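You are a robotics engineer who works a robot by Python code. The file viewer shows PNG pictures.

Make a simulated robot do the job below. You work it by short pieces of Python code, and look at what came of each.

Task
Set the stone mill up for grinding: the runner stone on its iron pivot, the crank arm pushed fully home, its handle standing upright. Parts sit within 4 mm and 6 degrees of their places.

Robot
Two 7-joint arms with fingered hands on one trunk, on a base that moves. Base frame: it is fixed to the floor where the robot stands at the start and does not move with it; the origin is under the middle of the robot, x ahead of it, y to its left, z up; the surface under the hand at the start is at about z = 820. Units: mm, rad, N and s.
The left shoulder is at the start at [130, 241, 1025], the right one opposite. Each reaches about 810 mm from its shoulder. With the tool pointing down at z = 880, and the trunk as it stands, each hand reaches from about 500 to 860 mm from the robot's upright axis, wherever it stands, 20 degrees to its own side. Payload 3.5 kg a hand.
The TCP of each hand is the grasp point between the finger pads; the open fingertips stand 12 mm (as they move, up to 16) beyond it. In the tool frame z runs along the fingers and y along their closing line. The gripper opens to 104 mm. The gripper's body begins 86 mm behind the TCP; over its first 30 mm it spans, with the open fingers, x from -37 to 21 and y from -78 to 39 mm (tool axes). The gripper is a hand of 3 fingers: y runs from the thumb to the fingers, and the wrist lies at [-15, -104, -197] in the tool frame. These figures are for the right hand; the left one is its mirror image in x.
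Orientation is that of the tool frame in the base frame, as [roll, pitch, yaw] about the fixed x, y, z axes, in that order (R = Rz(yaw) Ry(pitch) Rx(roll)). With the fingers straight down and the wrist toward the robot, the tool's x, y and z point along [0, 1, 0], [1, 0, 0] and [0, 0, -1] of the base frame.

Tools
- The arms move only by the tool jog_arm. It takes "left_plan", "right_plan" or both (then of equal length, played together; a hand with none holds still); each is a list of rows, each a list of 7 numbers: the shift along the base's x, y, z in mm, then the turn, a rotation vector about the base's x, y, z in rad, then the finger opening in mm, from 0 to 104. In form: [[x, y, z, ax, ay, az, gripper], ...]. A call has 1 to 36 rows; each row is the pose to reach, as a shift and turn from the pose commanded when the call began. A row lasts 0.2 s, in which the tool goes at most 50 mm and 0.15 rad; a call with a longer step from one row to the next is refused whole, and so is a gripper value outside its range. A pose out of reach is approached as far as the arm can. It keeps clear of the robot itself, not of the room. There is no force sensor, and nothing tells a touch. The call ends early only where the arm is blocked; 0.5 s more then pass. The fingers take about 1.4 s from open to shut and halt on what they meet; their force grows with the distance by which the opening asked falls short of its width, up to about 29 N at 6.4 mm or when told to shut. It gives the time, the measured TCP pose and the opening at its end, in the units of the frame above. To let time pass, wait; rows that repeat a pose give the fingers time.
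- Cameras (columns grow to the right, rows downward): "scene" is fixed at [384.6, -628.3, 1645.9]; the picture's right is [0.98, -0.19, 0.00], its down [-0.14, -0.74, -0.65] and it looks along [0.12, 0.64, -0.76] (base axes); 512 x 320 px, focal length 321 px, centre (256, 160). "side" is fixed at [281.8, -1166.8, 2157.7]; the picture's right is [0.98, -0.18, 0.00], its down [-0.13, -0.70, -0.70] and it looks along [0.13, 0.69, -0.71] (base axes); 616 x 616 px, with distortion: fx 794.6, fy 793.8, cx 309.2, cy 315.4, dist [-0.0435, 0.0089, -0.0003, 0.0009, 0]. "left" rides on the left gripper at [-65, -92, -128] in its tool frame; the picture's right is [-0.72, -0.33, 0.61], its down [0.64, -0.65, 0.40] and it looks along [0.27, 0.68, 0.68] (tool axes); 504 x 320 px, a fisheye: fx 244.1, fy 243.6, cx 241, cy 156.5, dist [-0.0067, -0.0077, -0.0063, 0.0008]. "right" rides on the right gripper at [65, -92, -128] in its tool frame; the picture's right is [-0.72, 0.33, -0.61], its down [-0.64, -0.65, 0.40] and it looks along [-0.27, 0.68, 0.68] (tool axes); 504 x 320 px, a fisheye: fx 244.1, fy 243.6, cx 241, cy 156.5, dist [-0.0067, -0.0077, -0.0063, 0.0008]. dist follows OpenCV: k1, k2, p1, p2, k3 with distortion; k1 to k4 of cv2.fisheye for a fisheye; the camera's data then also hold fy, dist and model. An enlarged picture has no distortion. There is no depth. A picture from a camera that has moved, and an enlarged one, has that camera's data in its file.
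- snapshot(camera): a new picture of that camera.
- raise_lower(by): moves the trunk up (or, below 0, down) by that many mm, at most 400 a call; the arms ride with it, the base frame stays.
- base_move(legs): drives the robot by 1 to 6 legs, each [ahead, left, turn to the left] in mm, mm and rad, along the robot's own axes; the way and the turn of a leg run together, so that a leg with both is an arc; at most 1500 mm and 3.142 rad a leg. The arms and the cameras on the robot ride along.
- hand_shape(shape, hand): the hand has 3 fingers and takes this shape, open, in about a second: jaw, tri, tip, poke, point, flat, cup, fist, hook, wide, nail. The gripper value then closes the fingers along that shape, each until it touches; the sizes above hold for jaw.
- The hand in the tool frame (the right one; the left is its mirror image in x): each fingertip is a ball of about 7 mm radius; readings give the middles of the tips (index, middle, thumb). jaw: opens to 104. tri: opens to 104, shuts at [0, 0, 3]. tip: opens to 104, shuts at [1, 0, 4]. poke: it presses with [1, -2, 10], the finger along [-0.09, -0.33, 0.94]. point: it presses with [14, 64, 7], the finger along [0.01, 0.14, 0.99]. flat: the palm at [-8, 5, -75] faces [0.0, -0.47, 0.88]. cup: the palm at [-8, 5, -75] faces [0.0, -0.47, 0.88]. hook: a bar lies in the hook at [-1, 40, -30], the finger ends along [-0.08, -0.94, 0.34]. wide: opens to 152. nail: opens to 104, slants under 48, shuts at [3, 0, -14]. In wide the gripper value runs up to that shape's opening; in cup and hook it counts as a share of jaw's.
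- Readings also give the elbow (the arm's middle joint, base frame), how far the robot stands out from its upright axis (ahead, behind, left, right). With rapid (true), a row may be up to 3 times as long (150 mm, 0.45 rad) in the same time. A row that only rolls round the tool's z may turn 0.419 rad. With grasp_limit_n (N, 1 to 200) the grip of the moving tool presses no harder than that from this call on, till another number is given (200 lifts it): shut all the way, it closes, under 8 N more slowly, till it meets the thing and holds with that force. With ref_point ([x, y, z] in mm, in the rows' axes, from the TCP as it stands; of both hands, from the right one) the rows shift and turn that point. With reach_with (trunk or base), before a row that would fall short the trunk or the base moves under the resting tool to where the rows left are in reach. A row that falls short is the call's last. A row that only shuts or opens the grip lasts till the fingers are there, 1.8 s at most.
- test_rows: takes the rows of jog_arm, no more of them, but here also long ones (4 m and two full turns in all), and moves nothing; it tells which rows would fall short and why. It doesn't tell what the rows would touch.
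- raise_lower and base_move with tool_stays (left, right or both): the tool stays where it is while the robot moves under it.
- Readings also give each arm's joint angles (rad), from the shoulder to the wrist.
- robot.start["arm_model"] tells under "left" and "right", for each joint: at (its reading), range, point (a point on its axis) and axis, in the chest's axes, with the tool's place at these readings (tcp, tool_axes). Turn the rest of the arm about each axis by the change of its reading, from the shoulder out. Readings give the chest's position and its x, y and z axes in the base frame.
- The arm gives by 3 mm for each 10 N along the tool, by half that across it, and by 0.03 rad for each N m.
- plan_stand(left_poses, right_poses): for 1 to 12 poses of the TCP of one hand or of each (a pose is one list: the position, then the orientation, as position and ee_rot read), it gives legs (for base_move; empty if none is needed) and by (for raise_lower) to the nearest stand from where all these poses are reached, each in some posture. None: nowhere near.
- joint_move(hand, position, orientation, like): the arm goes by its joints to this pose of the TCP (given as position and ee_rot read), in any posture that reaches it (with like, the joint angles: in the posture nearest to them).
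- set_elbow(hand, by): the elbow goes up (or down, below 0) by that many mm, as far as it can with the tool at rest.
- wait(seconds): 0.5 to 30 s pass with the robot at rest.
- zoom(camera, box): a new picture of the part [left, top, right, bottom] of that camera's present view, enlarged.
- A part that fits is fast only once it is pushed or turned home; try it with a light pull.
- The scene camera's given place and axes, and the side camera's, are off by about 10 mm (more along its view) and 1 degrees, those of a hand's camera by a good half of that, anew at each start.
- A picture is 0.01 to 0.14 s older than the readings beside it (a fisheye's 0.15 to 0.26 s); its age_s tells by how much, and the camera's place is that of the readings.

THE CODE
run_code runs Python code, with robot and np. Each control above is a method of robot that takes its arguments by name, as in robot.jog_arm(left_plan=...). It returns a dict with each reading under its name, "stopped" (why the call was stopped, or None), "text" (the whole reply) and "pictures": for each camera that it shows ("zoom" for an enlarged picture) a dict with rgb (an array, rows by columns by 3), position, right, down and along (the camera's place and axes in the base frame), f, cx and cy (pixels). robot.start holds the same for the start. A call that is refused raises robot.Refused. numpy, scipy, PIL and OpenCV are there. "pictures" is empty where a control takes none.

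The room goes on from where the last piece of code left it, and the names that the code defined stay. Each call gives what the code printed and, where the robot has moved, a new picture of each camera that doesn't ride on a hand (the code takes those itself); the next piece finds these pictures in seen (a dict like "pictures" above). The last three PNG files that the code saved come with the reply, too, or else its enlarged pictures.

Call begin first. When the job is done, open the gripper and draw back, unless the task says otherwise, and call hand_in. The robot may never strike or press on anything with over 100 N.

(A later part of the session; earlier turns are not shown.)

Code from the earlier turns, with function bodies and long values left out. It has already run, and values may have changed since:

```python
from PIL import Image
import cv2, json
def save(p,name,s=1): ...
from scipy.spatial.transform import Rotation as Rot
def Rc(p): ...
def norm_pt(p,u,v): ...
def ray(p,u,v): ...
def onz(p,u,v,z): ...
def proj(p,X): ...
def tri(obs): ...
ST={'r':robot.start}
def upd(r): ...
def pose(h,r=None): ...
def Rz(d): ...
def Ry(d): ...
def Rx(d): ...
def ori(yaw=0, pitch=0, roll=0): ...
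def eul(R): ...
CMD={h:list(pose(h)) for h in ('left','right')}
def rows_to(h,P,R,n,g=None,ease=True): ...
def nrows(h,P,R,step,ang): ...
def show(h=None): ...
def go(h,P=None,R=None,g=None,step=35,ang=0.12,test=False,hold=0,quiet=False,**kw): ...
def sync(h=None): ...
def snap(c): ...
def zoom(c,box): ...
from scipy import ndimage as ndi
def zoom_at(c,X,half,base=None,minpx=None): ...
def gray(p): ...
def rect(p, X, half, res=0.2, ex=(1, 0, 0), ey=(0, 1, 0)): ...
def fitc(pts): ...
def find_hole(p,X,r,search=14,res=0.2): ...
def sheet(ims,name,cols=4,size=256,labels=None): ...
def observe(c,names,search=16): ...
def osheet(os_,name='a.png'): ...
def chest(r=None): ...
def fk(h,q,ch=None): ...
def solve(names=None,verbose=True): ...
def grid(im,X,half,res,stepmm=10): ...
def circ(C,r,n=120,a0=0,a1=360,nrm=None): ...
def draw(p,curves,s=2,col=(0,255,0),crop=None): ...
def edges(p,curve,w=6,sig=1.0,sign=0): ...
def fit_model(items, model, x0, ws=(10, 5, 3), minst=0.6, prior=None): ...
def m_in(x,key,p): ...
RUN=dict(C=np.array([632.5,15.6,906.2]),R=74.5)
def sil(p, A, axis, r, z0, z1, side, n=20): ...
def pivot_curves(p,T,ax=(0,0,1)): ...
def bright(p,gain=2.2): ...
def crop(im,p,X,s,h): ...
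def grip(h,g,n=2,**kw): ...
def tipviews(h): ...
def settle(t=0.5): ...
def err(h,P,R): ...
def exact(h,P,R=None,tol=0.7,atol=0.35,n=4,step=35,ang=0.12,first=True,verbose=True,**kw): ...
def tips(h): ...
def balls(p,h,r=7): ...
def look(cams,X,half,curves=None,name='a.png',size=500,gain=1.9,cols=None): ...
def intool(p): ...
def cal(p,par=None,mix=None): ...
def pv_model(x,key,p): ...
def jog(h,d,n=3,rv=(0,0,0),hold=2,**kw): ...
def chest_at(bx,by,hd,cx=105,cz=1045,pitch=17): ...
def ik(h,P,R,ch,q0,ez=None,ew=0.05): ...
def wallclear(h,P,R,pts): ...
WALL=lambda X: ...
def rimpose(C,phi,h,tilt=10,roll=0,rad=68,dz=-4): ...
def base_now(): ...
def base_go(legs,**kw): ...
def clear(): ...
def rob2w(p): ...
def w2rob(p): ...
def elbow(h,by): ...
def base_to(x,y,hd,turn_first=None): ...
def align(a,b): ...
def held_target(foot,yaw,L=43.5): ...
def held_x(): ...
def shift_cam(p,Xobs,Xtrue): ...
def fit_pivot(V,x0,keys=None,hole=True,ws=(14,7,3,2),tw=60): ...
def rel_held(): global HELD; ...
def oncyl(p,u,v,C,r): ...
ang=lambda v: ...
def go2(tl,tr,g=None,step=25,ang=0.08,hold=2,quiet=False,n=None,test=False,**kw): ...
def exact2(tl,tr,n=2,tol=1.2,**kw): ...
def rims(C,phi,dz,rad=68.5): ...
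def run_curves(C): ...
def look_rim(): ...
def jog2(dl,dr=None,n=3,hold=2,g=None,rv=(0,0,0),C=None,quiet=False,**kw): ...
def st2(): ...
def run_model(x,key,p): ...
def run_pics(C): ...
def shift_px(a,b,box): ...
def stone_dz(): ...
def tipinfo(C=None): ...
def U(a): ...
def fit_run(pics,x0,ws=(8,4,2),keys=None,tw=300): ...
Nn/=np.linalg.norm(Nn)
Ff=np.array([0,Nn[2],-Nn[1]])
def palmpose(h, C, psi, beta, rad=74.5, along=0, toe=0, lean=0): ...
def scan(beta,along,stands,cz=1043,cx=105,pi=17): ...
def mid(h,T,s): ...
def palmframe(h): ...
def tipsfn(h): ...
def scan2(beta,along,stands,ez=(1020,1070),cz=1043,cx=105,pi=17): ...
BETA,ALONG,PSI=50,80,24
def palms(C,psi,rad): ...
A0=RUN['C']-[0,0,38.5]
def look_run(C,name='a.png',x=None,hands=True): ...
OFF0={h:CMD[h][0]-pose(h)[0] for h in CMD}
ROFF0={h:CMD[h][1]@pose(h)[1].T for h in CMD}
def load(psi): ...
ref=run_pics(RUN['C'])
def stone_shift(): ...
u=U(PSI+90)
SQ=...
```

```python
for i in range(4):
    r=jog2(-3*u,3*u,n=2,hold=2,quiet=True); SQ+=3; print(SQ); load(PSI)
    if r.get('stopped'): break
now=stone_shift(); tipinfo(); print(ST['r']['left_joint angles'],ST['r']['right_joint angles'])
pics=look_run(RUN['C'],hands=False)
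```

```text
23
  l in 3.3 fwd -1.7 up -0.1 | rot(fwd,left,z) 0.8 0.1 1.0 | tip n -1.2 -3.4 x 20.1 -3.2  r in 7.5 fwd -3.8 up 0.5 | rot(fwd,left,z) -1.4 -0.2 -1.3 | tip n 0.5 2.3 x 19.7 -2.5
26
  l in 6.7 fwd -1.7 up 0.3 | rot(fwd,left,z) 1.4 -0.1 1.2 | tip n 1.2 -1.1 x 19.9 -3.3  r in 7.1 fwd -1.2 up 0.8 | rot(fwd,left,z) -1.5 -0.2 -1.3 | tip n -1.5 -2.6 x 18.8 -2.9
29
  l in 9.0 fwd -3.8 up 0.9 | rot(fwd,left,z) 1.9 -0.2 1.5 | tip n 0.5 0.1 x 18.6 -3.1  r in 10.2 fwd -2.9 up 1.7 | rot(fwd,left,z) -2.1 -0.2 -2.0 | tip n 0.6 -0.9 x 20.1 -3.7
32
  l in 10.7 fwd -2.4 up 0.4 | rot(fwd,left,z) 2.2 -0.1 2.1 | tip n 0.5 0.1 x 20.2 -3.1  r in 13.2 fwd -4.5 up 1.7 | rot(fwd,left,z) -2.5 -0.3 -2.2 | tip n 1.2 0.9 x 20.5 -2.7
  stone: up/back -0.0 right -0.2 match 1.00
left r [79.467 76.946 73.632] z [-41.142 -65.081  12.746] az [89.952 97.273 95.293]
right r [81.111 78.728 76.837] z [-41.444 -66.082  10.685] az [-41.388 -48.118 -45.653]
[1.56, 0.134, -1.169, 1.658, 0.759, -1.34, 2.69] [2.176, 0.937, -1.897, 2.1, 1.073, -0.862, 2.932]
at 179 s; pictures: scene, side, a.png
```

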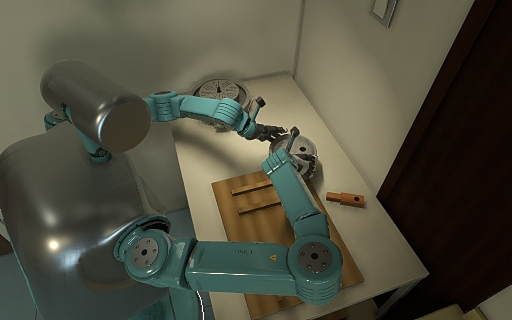

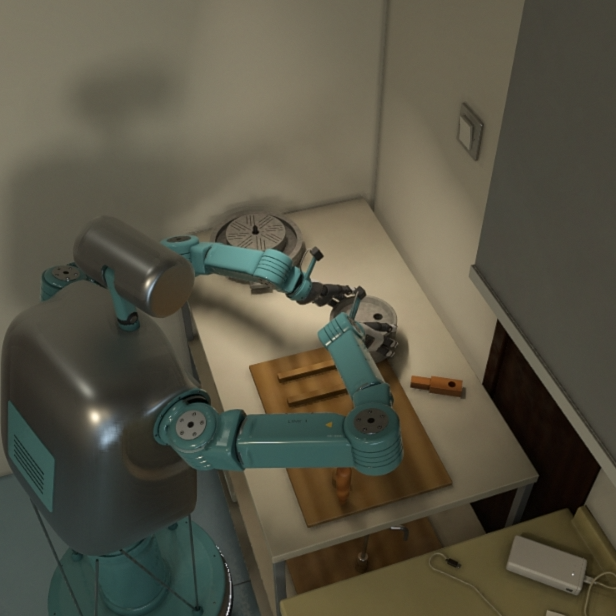

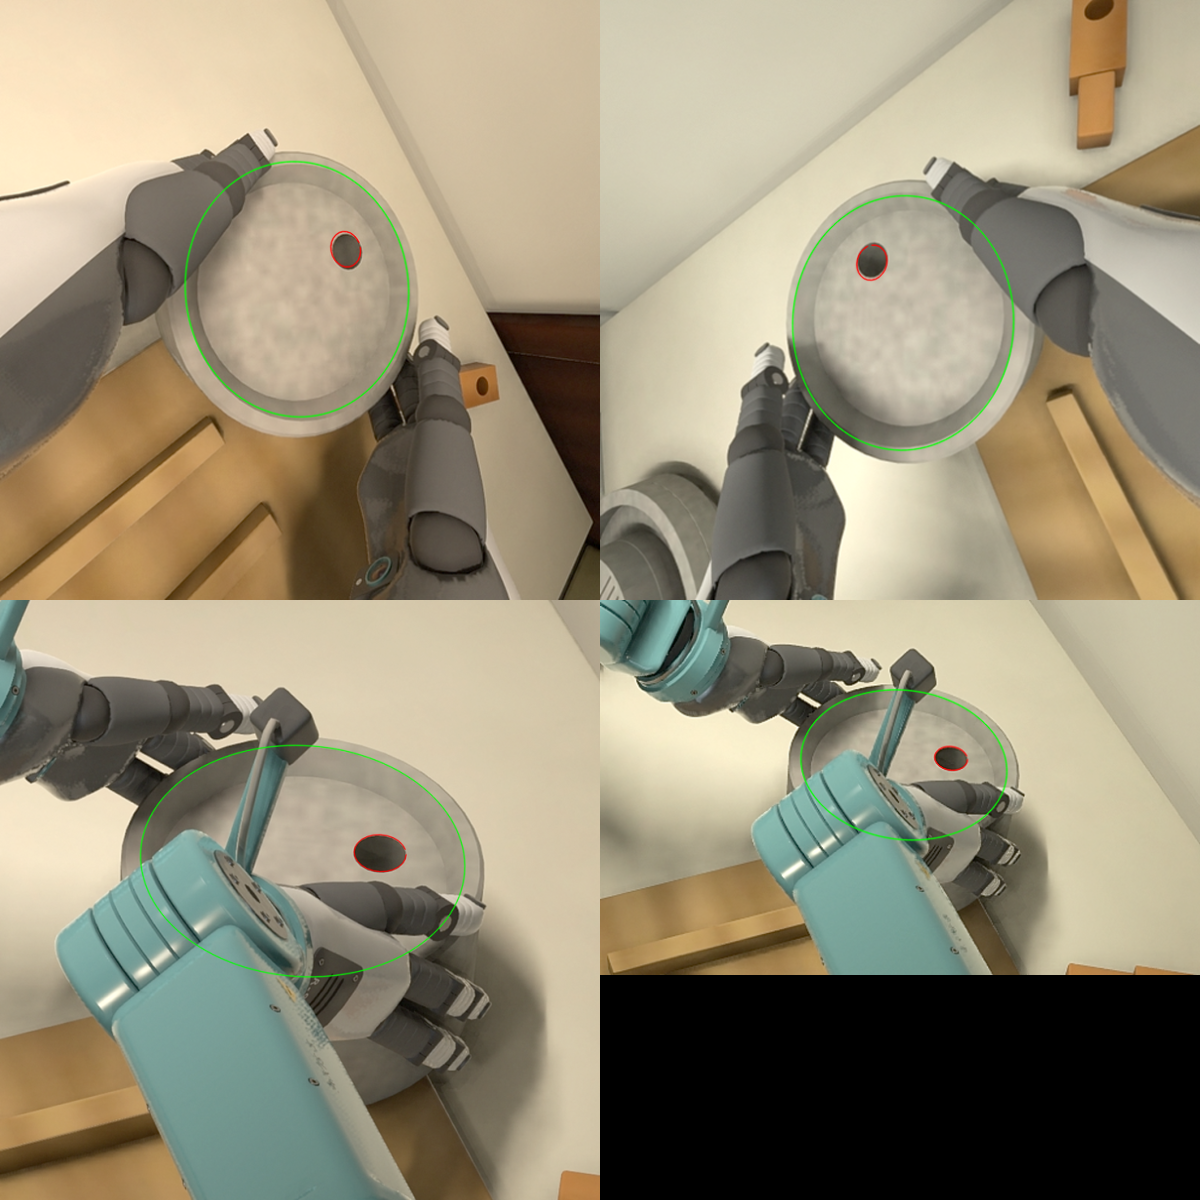

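```python
def contact_mid():
    return np.mean([palmframe(h)[0]+70*palmframe(h)[1]+4*palmframe(h)[2] for h in ('left','right')],0)
XR=np.r_[RUN['C'],0,0,np.radians(11)]; CM=contact_mid()
def track(cams=('left','right'),ws=(10,5,2),show_=False,dpsi=0):
    global XR,CM
    cm=contact_mid(); x0=XR.copy(); x0[:3]=cm+Rz(dpsi)@(XR[:3]-CM); x0[5]+=np.radians(dpsi)
    pics=[cal(zoom_at(c,x0[:3]-[0,0,5],92,cal(snap(c)))) for c in cams]
    psi=ang(palmframe('left')[1]+palmframe('right')[1])
    keys={'left':[('in',psi+150,psi+390),('floor',psi+150,psi+390),('feed',0,1)],'right':[('in',psi-30,psi+210),('floor',psi-30,psi+210),('feed',0,1)]}
    x,e=fit_run(pics,x0,ws=ws,keys=keys,tw=100); XR=x; CM=cm; d=x[:3]-cm
    print('  stone',x[:3],'tilt',np.degrees(x[3:5]),'yaw %.1f'%np.degrees(x[5]),'rel fwd %.1f left %.1f up %.1f'%(d@U(psi),d@U(psi+90),d[2]),'res %.2f'%e)
    if show_: sheet([draw(bright(p,1.7),[run_model(x,k,p) for k in [('in',0,360),('floor',0,360),('feed',0,1)]],1.2) for p in pics],'a.png',2,600)
    return pics
track()
for i in range(5):
    r=jog2([0,0,3],n=3,hold=1,quiet=True); load(PSI); now=stone_shift(); track()
    if r.get('stopped'): break
save(bright(now[0],1.6),'a.png',1.3)
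```

```text
stone [637.642  13.998 908.155] tilt [1.104 1.769] yaw 13.9 rel fwd 4.8 left -2.5 up 29.7 res 0.57
  l in 11.9 fwd -5.6 up 3.4 | rot(fwd,left,z) 2.1 0.2 2.3 | tip n 1.5 0.1 x 18.9 -3.1  r in 14.1 fwd -4.3 up 3.7 | rot(fwd,left,z) -2.3 0.1 -2.1 | tip n 0.5 -0.7 x 19.1 -2.5
  stone: up/back -0.0 right -0.3 match 1.00
  stone [636.9    15.475 906.544] tilt [ 0.582 -0.449] yaw 12.0 rel fwd 3.5 left -1.1 up 27.9 res 0.38
  l in 11.7 fwd -6.5 up 6.1 | rot(fwd,left,z) 2.0 0.5 2.2 | tip n 1.5 0.7 x 18.9 -2.8  r in 12.9 fwd -4.5 up 6.0 | rot(fwd,left,z) -2.2 0.3 -2.2 | tip n 2.7 0.8 x 18.6 -2.6
  stone: up/back -0.2 right -0.4 match 0.99
  stone [636.74   15.855 907.078] tilt [0.105 0.104] yaw 11.2 rel fwd 3.1 left -1.1 up 28.1 res 0.21
  l in 9.8 fwd -5.6 up 7.9 | rot(fwd,left,z) 1.9 0.7 2.2 | tip n 1.4 -1.8 x 20.2 -4.1  r in 14.1 fwd -4.3 up 7.4 | rot(fwd,left,z) -2.0 0.9 -2.2 | tip n 2.3 1.0 x 20.8 -3.9
  stone: up/back -0.7 right -1.7 match 0.97
  stone [635.894  14.2   908.675] tilt [0.161 0.712] yaw 11.5 rel fwd 2.4 left -0.8 up 28.6 res 0.36
  l in 11.8 fwd -4.1 up 8.1 | rot(fwd,left,z) 1.8 0.9 2.3 | tip n 2.5 -0.3 x 21.0 -2.7  r in 10.7 fwd -3.8 up 9.2 | rot(fwd,left,z) -2.0 0.9 -2.4 | tip n 2.4 1.0 x 19.4 -2.5
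  stone: up/back -0.1 right -3.9 match 0.91
  stone [633.012  16.496 908.453] tilt [-0.077  0.384] yaw 11.2 rel fwd 2.0 left -0.2 up 26.5 res 0.34
  l in 12.7 fwd -6.2 up 8.8 | rot(fwd,left,z) 1.9 1.1 2.4 | tip n 2.9 1.8 x 18.9 -2.5  r in 13.0 fwd -2.6 up 8.5 | rot(fwd,left,z) -1.8 0.9 -2.4 | tip n -0.5 0.3 x 20.4 -2.4
  stone: up/back -1.9 right -3.6 match 0.78
  stone [632.9    14.658 907.967] tilt [-0.185 -0.08 ] yaw 9.8 rel fwd 0.8 left -1.2 up 23.1 res 0.19
at 186 s; pictures: scene, side, a.png
```

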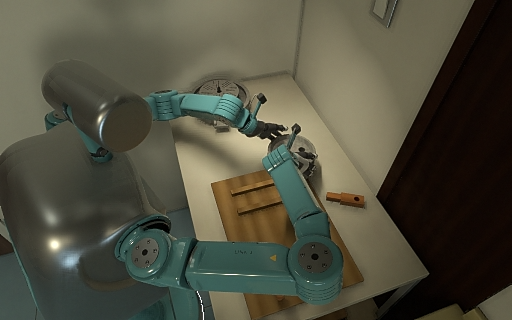

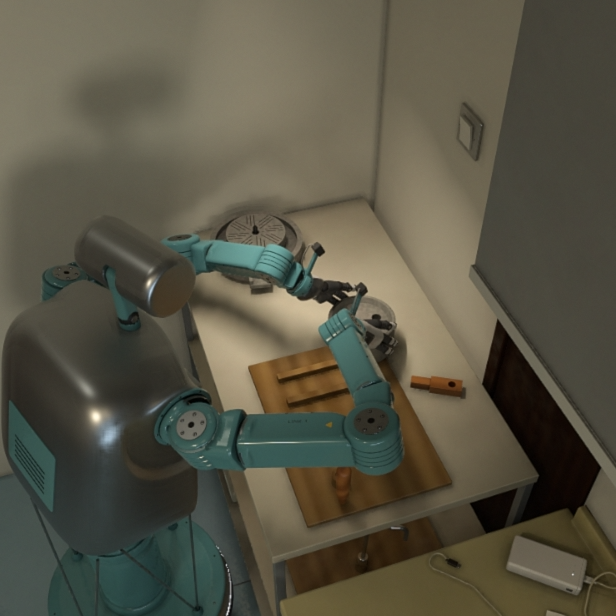

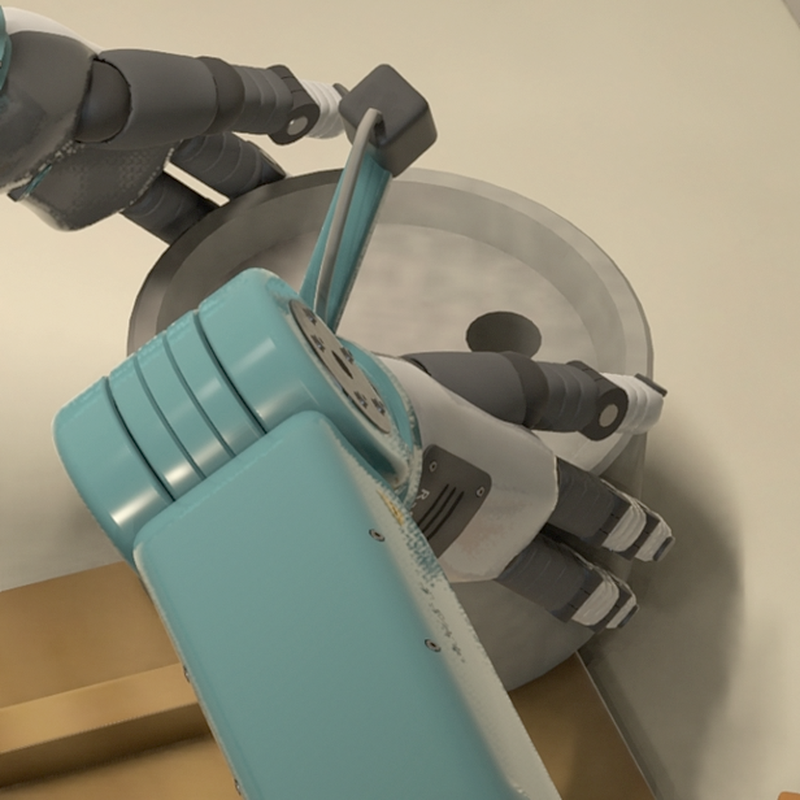

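```python
print(ST['r']['text'][-420:])
for h in ('left','right'):
    q=np.array(ST['r'][h+'_joint angles']); P,T,pts=fk(h,q); Pm,Rm=pose(h)
    print(h,'fk-meas',P-Pm,np.degrees(Rot.from_matrix(T@Rm.T).as_rotvec()),'q',q)
    qc,e,pts2,m=ik(h,CMD[h][0]-OFF0[h]+(P-Pm),T@Rm.T@ROFF0[h].T@CMD[h][1],chest(),q)
    print('   joint give (min norm)',q-qc)
    J=np.zeros((3,7)); 
    for i in range(7):
        dq=np.zeros(7); dq[i]=1e-4; P2,T2,_=fk(h,q+dq); s=1 if h=='left' else -1; c=np.array([8.*s,5,-75])+70*Ff+4*Nn
        J[:,i]=((P2+T2@c)-(P+T@c))/1e-4/1000
    print('   torque per N outward',J.T@(s*u),' per N down',J.T@[0,0,-1])
pics=look_run(XR[:3],x=XR)
```

```text
_elbow: [530.7, -433.7, 1094.4]
left joints allow a turn about the tool's z of: [6.283, -1.396]
right joints allow a turn about the tool's z of: [1.745, -1.571]
trunk travel left (down, up): [-136.0, 618.0]
robot x, y, heading: [25.1, -186.7, 0.53]
stands out: [683.0, 240.0, 315.0, 537.0]
chest position: [117.1, -130.7, 1041.2]
chest axes: [[0.8264, 0.4786, -0.2967], [-0.501, 0.8654, 0.0006], [0.2571, 0.1482, 0.955]]
left fk-meas [-0.861  0.701 -0.503] [ 0.038  0.004 -0.04 ] q [ 1.574  0.129 -1.147  1.646  0.791 -1.361  2.684]
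   joint give (min norm) [ 0.004  0.009 -0.008 -0.011 -0.003 -0.034  0.015]
   torque per N outward [ 0.016  0.558  0.016 -0.232 -0.1   -0.202  0.006]  per N down [-0.508  0.089 -0.352 -0.156  0.12  -0.1    0.027]
right fk-meas [-0.511  0.907  0.49 ] [-0.114 -0.062  0.132] q [ 2.196  0.942 -1.88   2.1    1.133 -0.876  2.908]
   joint give (min norm) [ 0.004  0.009 -0.014  0.004 -0.008 -0.042  0.019]
   torque per N outward [-0.016  0.411 -0.186 -0.245 -0.038 -0.22   0.007]  per N down [-0.49  -0.013 -0.42   0.072  0.121 -0.072  0.027]
at 186 s; pictures: a.png
```

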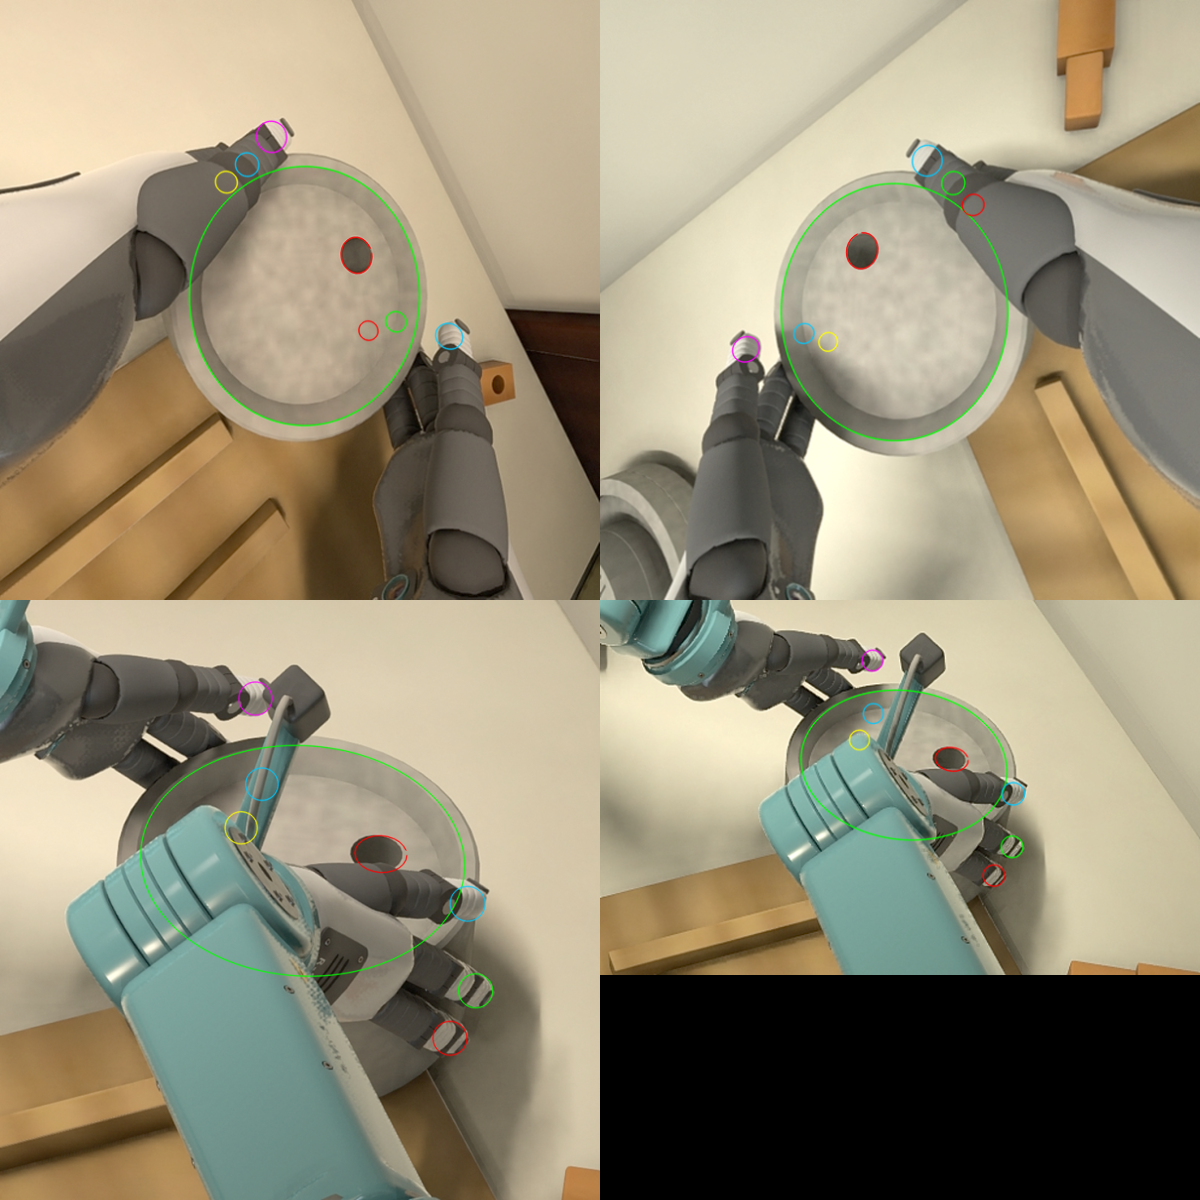

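```python
jog2([0,0,-8],n=4,hold=1,quiet=True); load(PSI)
jog2(26*u,-26*u,n=7,hold=2,quiet=True); load(PSI)
track(('left','right','side'),show_=True)
RUN['C']=np.array([XR[0],XR[1],907.2]); print(RUN['C'])
PSI=27; u=U(PSI+90); A0=RUN['C']-[0,0,39.5]
exact2(*palms(A0,PSI,83),step=8)
tipinfo(); print(ST['r']['left_joint angles'],ST['r']['right_joint angles'])
```

```text
l in 12.9 fwd -4.1 up 3.5 | rot(fwd,left,z) 2.4 0.6 2.6 | tip n 2.7 1.7 x 20.5 -1.2  r in 11.1 fwd -2.5 up 2.1 | rot(fwd,left,z) -2.7 0.2 -2.3 | tip n 0.5 0.3 x 20.1 -2.4
  l in 4.2 fwd -2.4 up -0.5 | rot(fwd,left,z) 0.3 -0.1 0.5 | tip n 1.6 11.7 x 19.2 -1.9  r in 2.7 fwd -0.9 up -0.5 | rot(fwd,left,z) -0.4 -0.3 -0.1 | tip n 1.1 13.2 x 19.1 -2.0
  stone [630.796  16.562 908.134] tilt [-0.325 -0.402] yaw 9.9 rel fwd -0.8 left 0.5 up 23.4 res 0.40
[630.796  16.562 907.2  ]
left at [601.9  16.5 909.9] rest [-0.33   1.432  0.538] [-0.242  0.319  0.491] cmd-meas [2.335 2.205 2.747] elb [242.5, 254.0, 945.4]
right at [614.6  -7.7 910. ] rest [ 0.126 -0.187  0.438] [ 0.041  0.27  -0.195] cmd-meas [-3.657  2.686  1.671] elb [524.2, -454.1, 1078.6]
left r [85.283 83.398 83.632] z [-45.624 -67.974   8.72 ] az [ 95.906 102.347 101.178]
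right r [87.193 84.402 85.699] z [-45.984 -68.583   7.963] az [-42.358 -48.749 -46.908]
[1.497, 0.185, -1.145, 1.74, 0.73, -1.335, 2.717] [2.135, 1.025, -1.888, 2.096, 1.143, -0.745, 2.758]
at 193 s; pictures: scene, side, a.png
```

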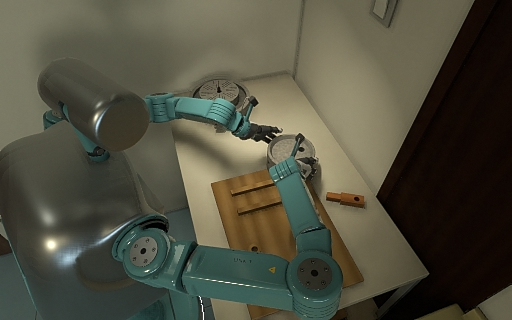

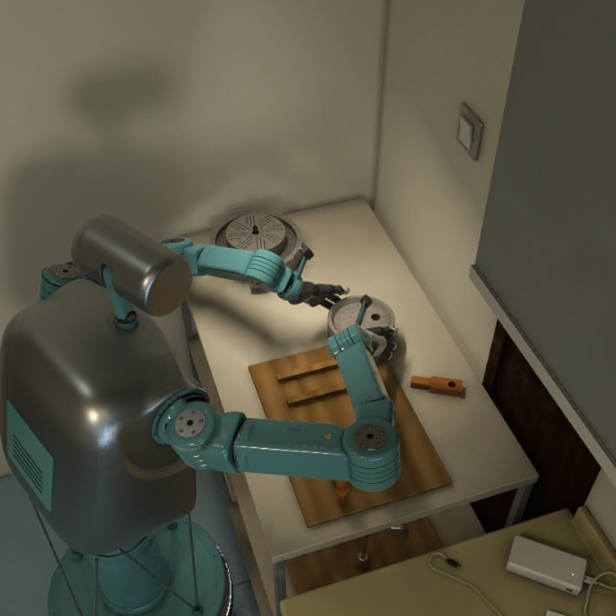

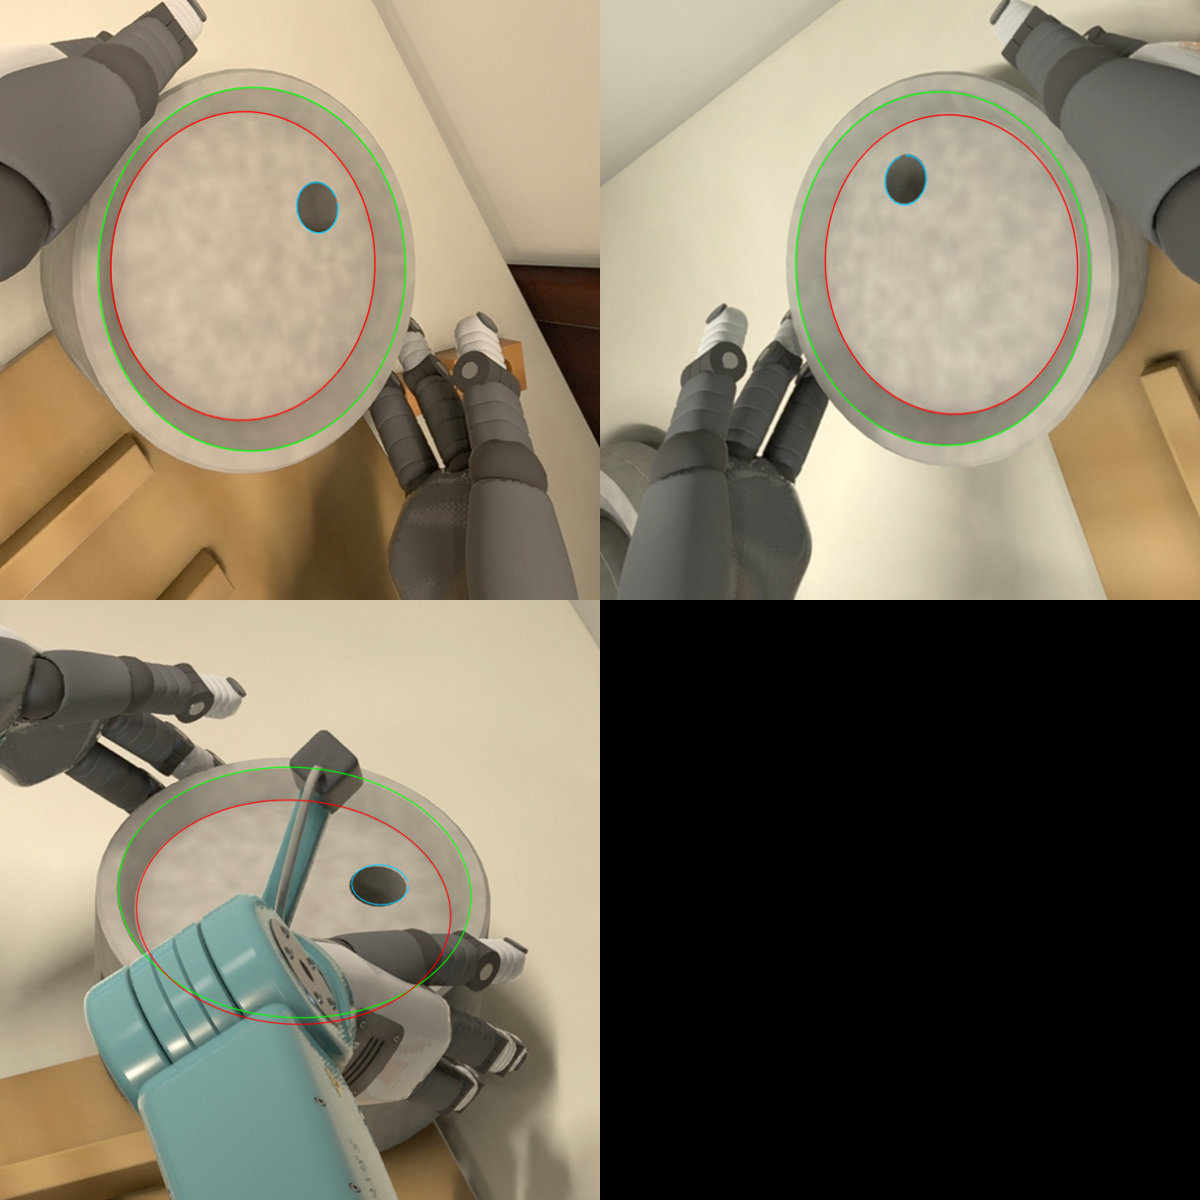

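```python
settle(1.0); print(tipsfn('left')[:2],tipsfn('right')[:2])
OFF0={h:CMD[h][0]-pose(h)[0] for h in CMD}; ROFF0={h:CMD[h][1]@pose(h)[1].T for h in CMD}
def palms2(C,psi,rad,toe=3,lean=-2):
    out=[]
    for h in ('left','right'):
        P,R=palmpose(h,C,psi,BETA,rad,ALONG,toe,lean); out.append((P+OFF0[h],ROFF0[h]@R))
    return out
ref=run_pics(RUN['C'])
for rad,toe,lean in ((76,0.5,-1),(68,1,-2),(60,2,-2),(55,2.5,-2),(52,3,-2),(49,3,-2)):
    r=go2(*palms2(A0,PSI,rad,toe,lean),n=4,hold=1,quiet=True); print(rad); load(PSI)
    if r.get('stopped'): break
RAD=rad
now=stone_shift(); track(show_=True); tipinfo(); print(ST['r']['left_joint angles'],ST['r']['right_joint angles'])
```

```text
[[104.013   1.586  19.2  ]
 [114.812   0.579  -2.6  ]] [[104.448   1.127  19.1  ]
 [115.271   1.014  -3.1  ]]
76
  l in 0.8 fwd -0.9 up -0.2 | rot(fwd,left,z) 0.0 -0.4 0.7 | tip n 1.6 0.3 x 19.2 -3.3  r in 2.9 fwd -0.4 up -1.5 | rot(fwd,left,z) 0.0 0.5 -0.1 | tip n 1.1 0.7 x 19.1 -3.0
68
  l in 5.6 fwd -1.4 up 0.6 | rot(fwd,left,z) 0.7 -0.1 1.4 | tip n 0.6 -0.3 x 19.9 -3.1  r in 4.5 fwd -1.5 up -1.2 | rot(fwd,left,z) -1.1 -0.1 -0.6 | tip n -0.1 -0.3 x 20.9 -2.2
60
  l in 8.6 fwd -3.7 up 1.6 | rot(fwd,left,z) 1.7 -0.0 2.0 | tip n -2.8 -2.6 x 20.1 -2.8  r in 11.8 fwd -2.2 up 0.6 | rot(fwd,left,z) -1.8 0.1 -1.6 | tip n -0.1 -1.5 x 20.9 -2.9
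55
  l in 15.6 fwd -5.8 up 2.5 | rot(fwd,left,z) 2.4 0.1 2.9 | tip n 0.6 1.2 x 20.5 -2.3  r in 15.8 fwd -4.0 up 1.1 | rot(fwd,left,z) -2.4 0.1 -2.6 | tip n 1.0 -0.5 x 19.3 -3.2
52
  l in 16.3 fwd -6.3 up 3.1 | rot(fwd,left,z) 2.8 0.1 3.5 | tip n 2.1 -1.5 x 19.7 -3.1  r in 18.2 fwd -4.0 up 1.4 | rot(fwd,left,z) -2.8 0.2 -2.9 | tip n 1.3 -0.5 x 19.8 -3.2
49
  l in 19.6 fwd -8.0 up 4.1 | rot(fwd,left,z) 3.3 0.1 4.1 | tip n 1.4 0.7 x 18.6 -2.7  r in 20.6 fwd -5.8 up 3.3 | rot(fwd,left,z) -3.1 0.3 -3.3 | tip n 0.4 -0.5 x 19.5 -3.2
  stone: up/back -0.0 right -0.3 match 0.98
  stone [623.545  15.437 899.636] tilt [-6.121 -0.636] yaw 6.6 rel fwd -2.9 left 2.6 up 24.4 res 0.87
left r [79.492 78.468 72.714] z [-46.175 -67.807   8.459] az [92.79  99.982 96.161]
right r [80.162 79.319 73.434] z [-45.438 -67.977   8.016] az [-39.405 -47.355 -42.644]
[1.553, 0.106, -1.182, 1.653, 0.73, -1.408, 2.716] [2.164, 0.935, -1.899, 2.084, 1.134, -0.845, 2.801]
at 203 s; pictures: scene, side, a.png
```

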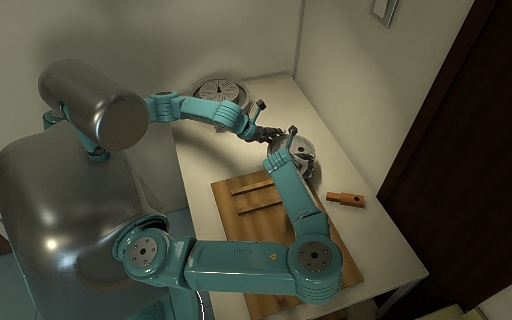

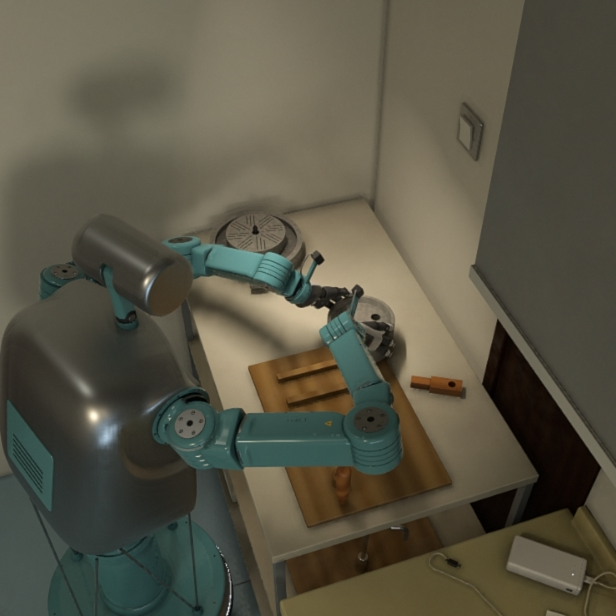

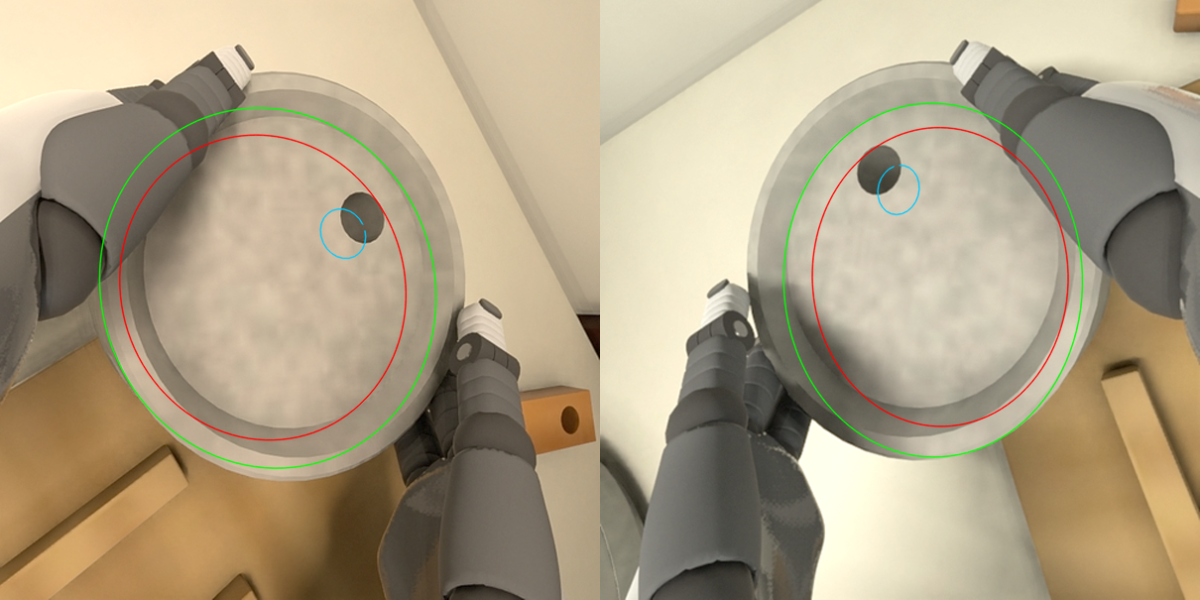

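```python
jog2(1.0*u,-1.0*u,n=1,hold=1,quiet=True); RAD+=1
XR=np.r_[RUN['C'],0,0,np.radians(10)]; CM=contact_mid(); track()
for i in range(5):
    r=jog2([0,0,4],n=3,hold=1,quiet=True); load(PSI)
    if i<3: XR[:3]=RUN['C']+[0,0,max(0,4*i-3)]; CM=contact_mid()
    track()
    if r.get('stopped'): break
settle(3); load(PSI); track(show_=True)
```

```text
stone [632.839  15.102 907.201] tilt [0.902 0.899] yaw 11.8 rel fwd 5.5 left -1.8 up 31.2 res 0.40
  l in 18.0 fwd -7.8 up 5.7 | rot(fwd,left,z) 3.1 0.5 3.7 | tip n 1.3 -0.2 x 18.3 -3.3  r in 21.0 fwd -4.3 up 5.7 | rot(fwd,left,z) -3.0 0.7 -3.3 | tip n 1.0 0.3 x 19.1 -3.7
  stone [631.086  15.077 907.559] tilt [ 0.163 -0.25 ] yaw 10.3 rel fwd 4.6 left -0.1 up 30.7 res 0.20
  l in 19.4 fwd -7.8 up 8.7 | rot(fwd,left,z) 2.7 1.1 4.2 | tip n 2.3 -0.3 x 19.2 -4.7  r in 19.5 fwd -5.9 up 7.9 | rot(fwd,left,z) -2.6 1.1 -3.3 | tip n 2.1 -0.4 x 17.9 -4.2
  stone [629.924  15.784 906.645] tilt [0.857 0.186] yaw 11.1 rel fwd 3.6 left -0.4 up 29.0 res 0.44
  l in 18.4 fwd -9.5 up 10.4 | rot(fwd,left,z) 2.5 1.5 4.3 | tip n 2.4 0.8 x 19.1 -3.4  r in 19.8 fwd -4.5 up 10.4 | rot(fwd,left,z) -2.4 1.8 -3.4 | tip n 0.8 -1.1 x 19.1 -3.2
  stone [628.878  15.14  911.152] tilt [ 0.592 -4.558] yaw 6.7 rel fwd 2.6 left 0.2 up 32.1 res 0.85
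  l in 18.2 fwd -8.1 up 9.8 | rot(fwd,left,z) 2.5 1.4 4.1 | tip n 2.3 0.8 x 20.3 -3.4  r in 19.8 fwd -5.0 up 10.5 | rot(fwd,left,z) -2.5 1.9 -3.5 | tip n 2.4 0.3 x 21.2 -3.1
  stone [626.424  14.746 913.761] tilt [-1.275 -4.67 ] yaw 3966.1 rel fwd 0.7 left 1.0 up 30.4 res 0.77
  l in 19.0 fwd -8.0 up 7.9 | rot(fwd,left,z) 2.6 1.3 4.1 | tip n 0.9 1.2 x 19.4 -2.0  r in 19.0 fwd -4.8 up 10.7 | rot(fwd,left,z) -2.4 1.8 -3.2 | tip n 1.4 -1.0 x 19.2 -2.8
  stone [622.932  14.263 917.101] tilt [-0.074 -9.137] yaw 3964.1 rel fwd -2.7 left 1.4 up 28.8 res 0.80
  l in 19.4 fwd -7.6 up 8.6 | rot(fwd,left,z) 2.7 1.1 3.9 | tip n 2.3 0.6 x 18.4 -2.7  r in 17.2 fwd -3.9 up 9.9 | rot(fwd,left,z) -2.6 1.9 -3.0 | tip n 1.4 -0.4 x 20.5 -2.8
  stone [622.102  14.973 915.229] tilt [-0.641 -8.009] yaw 3964.6 rel fwd -2.8 left 1.3 up 26.7 res 0.74
at 213 s; pictures: scene, side, a.png
```

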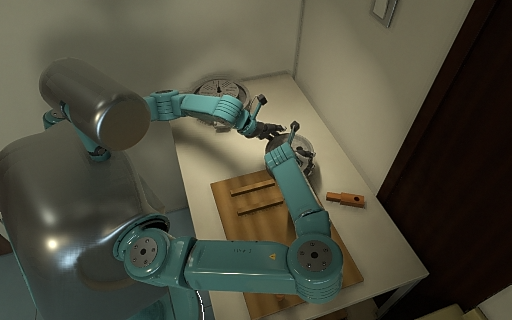

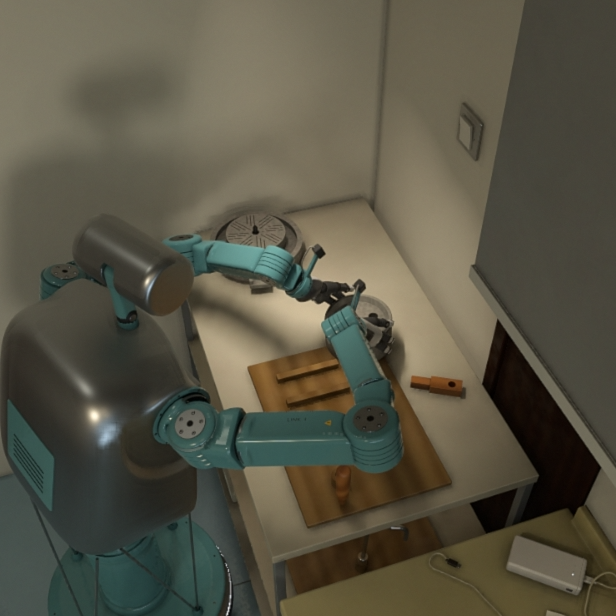

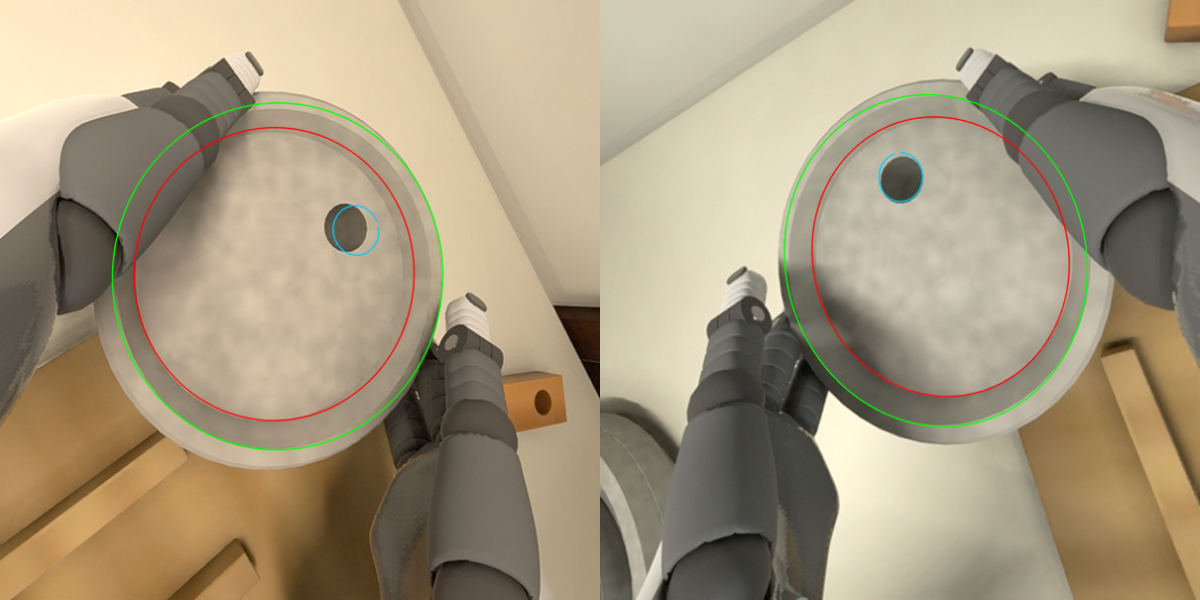

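```python
def gradmag(p):
    g=np.asarray(p['rgb']).astype(np.float32); g=cv2.GaussianBlur(g,(0,0),1.2)
    gx=cv2.Sobel(g,cv2.CV_32F,1,0,ksize=3)/8; gy=cv2.Sobel(g,cv2.CV_32F,0,1,ksize=3)/8
    return gx.mean(2),gy.mean(2)
def feed_px(p,X,rad=22):
    g=ndi.gaussian_filter(gray(p),1.5); uv=proj(p,X); s=np.linalg.norm(proj(p,X+[0,1,0])-uv)+np.linalg.norm(proj(p,X+[1,0,0])-uv); s/=2
    r=10.8*s*0.7; sc=ndi.uniform_filter(g,int(5*r))-ndi.uniform_filter(g,int(1.4*r))
    Y,X_=np.mgrid[:g.shape[0],:g.shape[1]]; sc[np.hypot(X_-uv[0],Y-uv[1])>rad*s]=-99
    v,u_=np.unravel_index(sc.argmax(),sc.shape); ring=g[(np.abs(np.hypot(X_-u_,Y-v)-2.1*r)<2)]
    th=(np.median(ring)+np.percentile(g[np.hypot(X_-u_,Y-v)<r*0.7],80))/2
    lab,n=ndi.label((g<th)&(np.hypot(X_-u_,Y-v)<2.4*r)); m=lab==lab[v,u_]; c=ndi.center_of_mass(m)
    return c[1]+.5,c[0]+.5
def track(cams=('left','right'),show_=False,dpsi=0,ws=(5,3,2),guess=None):
    global XR,CM
    cm=contact_mid(); x0=XR.copy(); x0[:3]=cm+Rz(dpsi)@(XR[:3]-CM); x0[5]+=np.radians(dpsi)
    if guess is not None: x0=np.array(guess,float)
    pics=[cal(zoom_at(c,x0[:3]-[0,0,5],92,cal(snap(c)))) for c in cams]
    Fg=run_model(x0,('feed',0,1),None).mean(0)
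    Fx,e_=tri([(p,*feed_px(p,Fg)) for p in pics[:2]])
    psi=ang(palmframe('left')[1]+palmframe('right')[1])
    keys={'left':[('in',psi+150,psi+390),('floor',psi+150,psi+390),('feed',0,1)],'right':[('in',psi-30,psi+210),('floor',psi-30,psi+210),('feed',0,1)]}
    best=None
    for dt in (0,-4,4):
        xi=x0.copy(); xi[3:5]+=np.radians(dt)*U(psi+90)[:2]; xi[:3]+=Fx-run_model(xi,('feed',0,1),None).mean(0)
        x,e=fit_run(pics,xi,ws=ws,keys=keys,tw=20)
        if best is None or e<best[1]: best=(x,e)
        if e<0.3: break
    x,e=best; XR=x; CM=cm; d=x[:3]-cm; tl=np.degrees(x[3:5])
    print('  stone',x[:3],'roll %.1f pitchdown %.1f'%(tl@U(psi)[:2],tl@U(psi+90)[:2]),'yaw %.1f'%np.degrees(x[5]),'rel fwd %.1f left %.1f up %.1f'%(d@U(psi),d@U(psi+90),d[2]),'res %.2f'%e,'feed',Fx,e_)
    if show_: sheet([draw(bright(p,1.7),[run_model(x,k,p) for k in [('in',0,360),('floor',0,360),('feed',0,1)]],1.2) for p in pics],'a.png',2,600)
    return pics
track(show_=True,guess=np.r_[626,15,912,0,0,np.radians(10)])
now=run_pics(RUN['C']); sheet([bright(ref[0],1.7)['rgb'],bright(now[0],1.7)['rgb']],'b.png',2,616)
```

```text
stone [623.588  13.321 911.974] roll 0.8 pitchdown -3.1 yaw 10.3 rel fwd -2.2 left -0.9 up 23.4 res 0.55 feed [659.463  20.15  902.64 ] [0.6, 0.6]
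at 213 s; pictures: a.png, b.png
```

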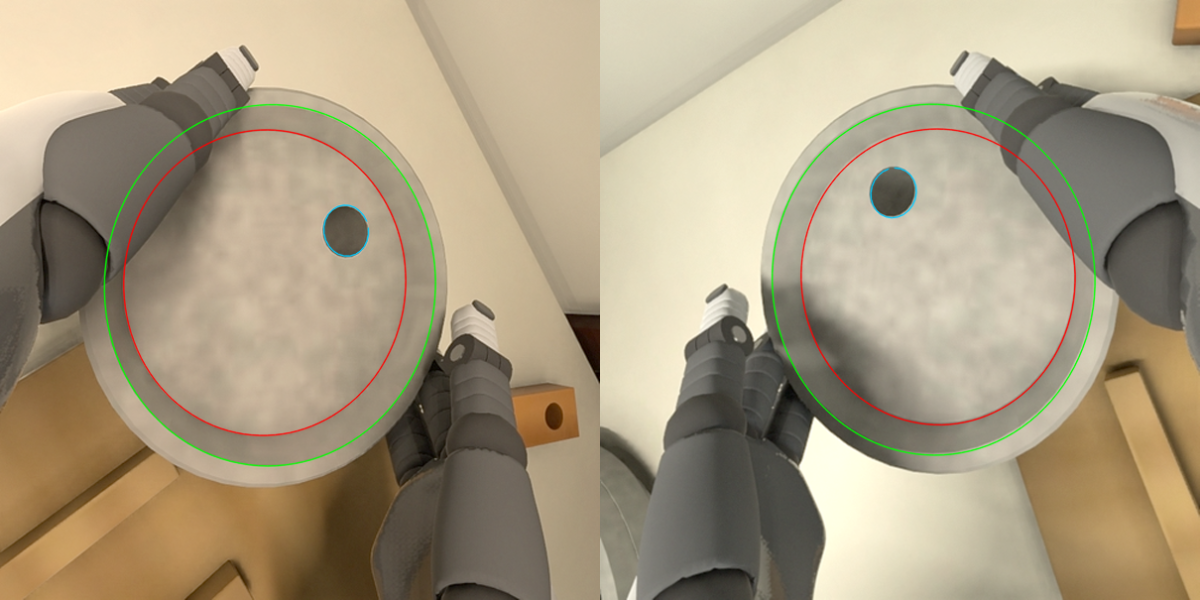

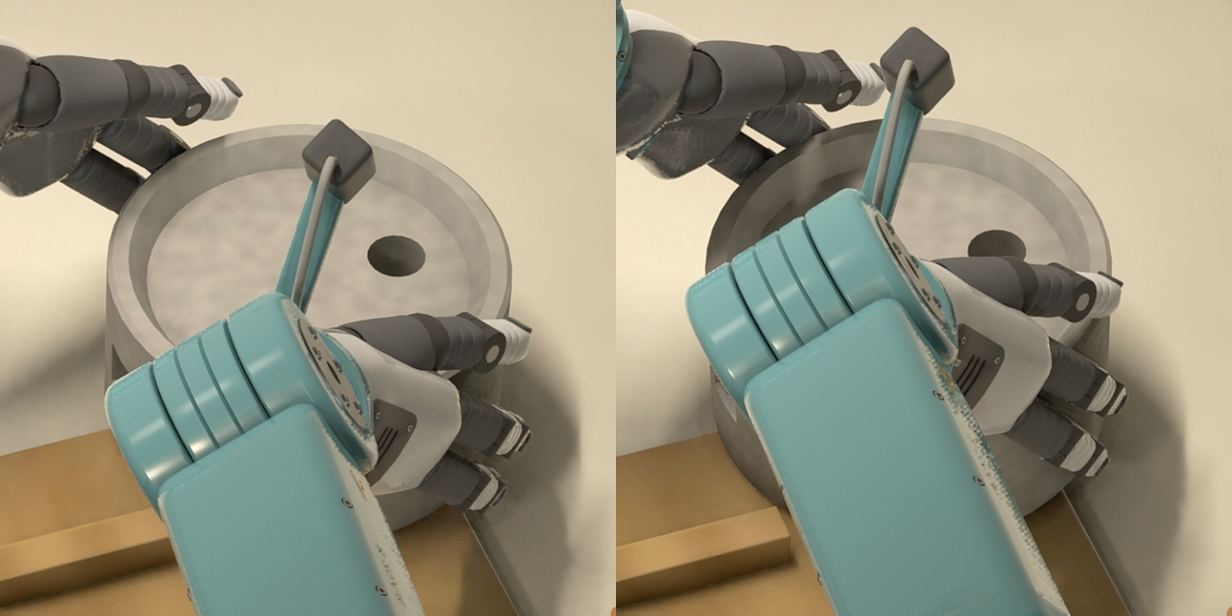

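```python
LOG={'lift3':dict(q={h:np.array(ST['r'][h+'_joint angles']) for h in CMD},d={h:(pose(h)[0]-CMD[h][0]+OFF0[h],Rot.from_matrix(pose(h)[1]@CMD[h][1].T@ROFF0[h]).as_rotvec()) for h in CMD},ch=chest())}
jog2(5*U(PSI)+[0,0,-7],n=4,hold=0,quiet=True)
jog2([0,0,-5],n=3,hold=1,quiet=True); load(PSI)
jog2(22*u,-22*u,n=7,hold=0,quiet=True); load(PSI)
jog2(28*u,-28*u,n=6,hold=2,quiet=True); load(PSI)
track(('left','right','side'),guess=np.r_[629,16,907,0,0,np.radians(10)],show_=True)
RUN['C']=np.array([XR[0],XR[1],907.2])
za=cal(zoom('side',[300,290,403,393])); zb=cal(zoom('scene',[245,130,330,215]))
save(bright(za,1.7),'b.png',1.6)
Image.fromarray(np.vstack([cv2.resize(bright(snap(c),1.6)['rgb'],None,fx=2,fy=2) for c in ('left','right')])).save('c.png')
```

```text
l in 19.7 fwd -5.9 up 2.4 | rot(fwd,left,z) 3.2 0.9 4.0 | tip n -0.2 1.5 x 20.1 -2.0  r in 16.6 fwd -1.3 up 3.6 | rot(fwd,left,z) -3.3 1.2 -3.4 | tip n 1.3 0.1 x 20.1 -2.0
  l in 7.3 fwd -3.5 up 3.2 | rot(fwd,left,z) 1.8 0.3 2.1 | tip n 2.7 8.9 x 18.8 -1.6  r in 7.5 fwd 0.3 up 3.5 | rot(fwd,left,z) -1.6 1.0 -1.3 | tip n 1.3 8.7 x 20.1 -0.7
  l in -0.7 fwd 0.5 up -1.1 | rot(fwd,left,z) -0.0 0.1 0.5 | tip n 1.2 6.5 x 18.7 -2.7  r in 0.1 fwd 1.4 up -1.3 | rot(fwd,left,z) -0.1 0.2 0.3 | tip n 1.3 4.7 x 20.1 -3.2
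  stone [627.913  15.542 908.267] roll -0.3 pitchdown -0.1 yaw 10.2 rel fwd -0.3 left 0.7 up 23.8 res 0.40 feed [663.483  21.845 896.818] [0.0, 0.0]
at 220 s; pictures: scene, side, a.png, b.png, c.png
```

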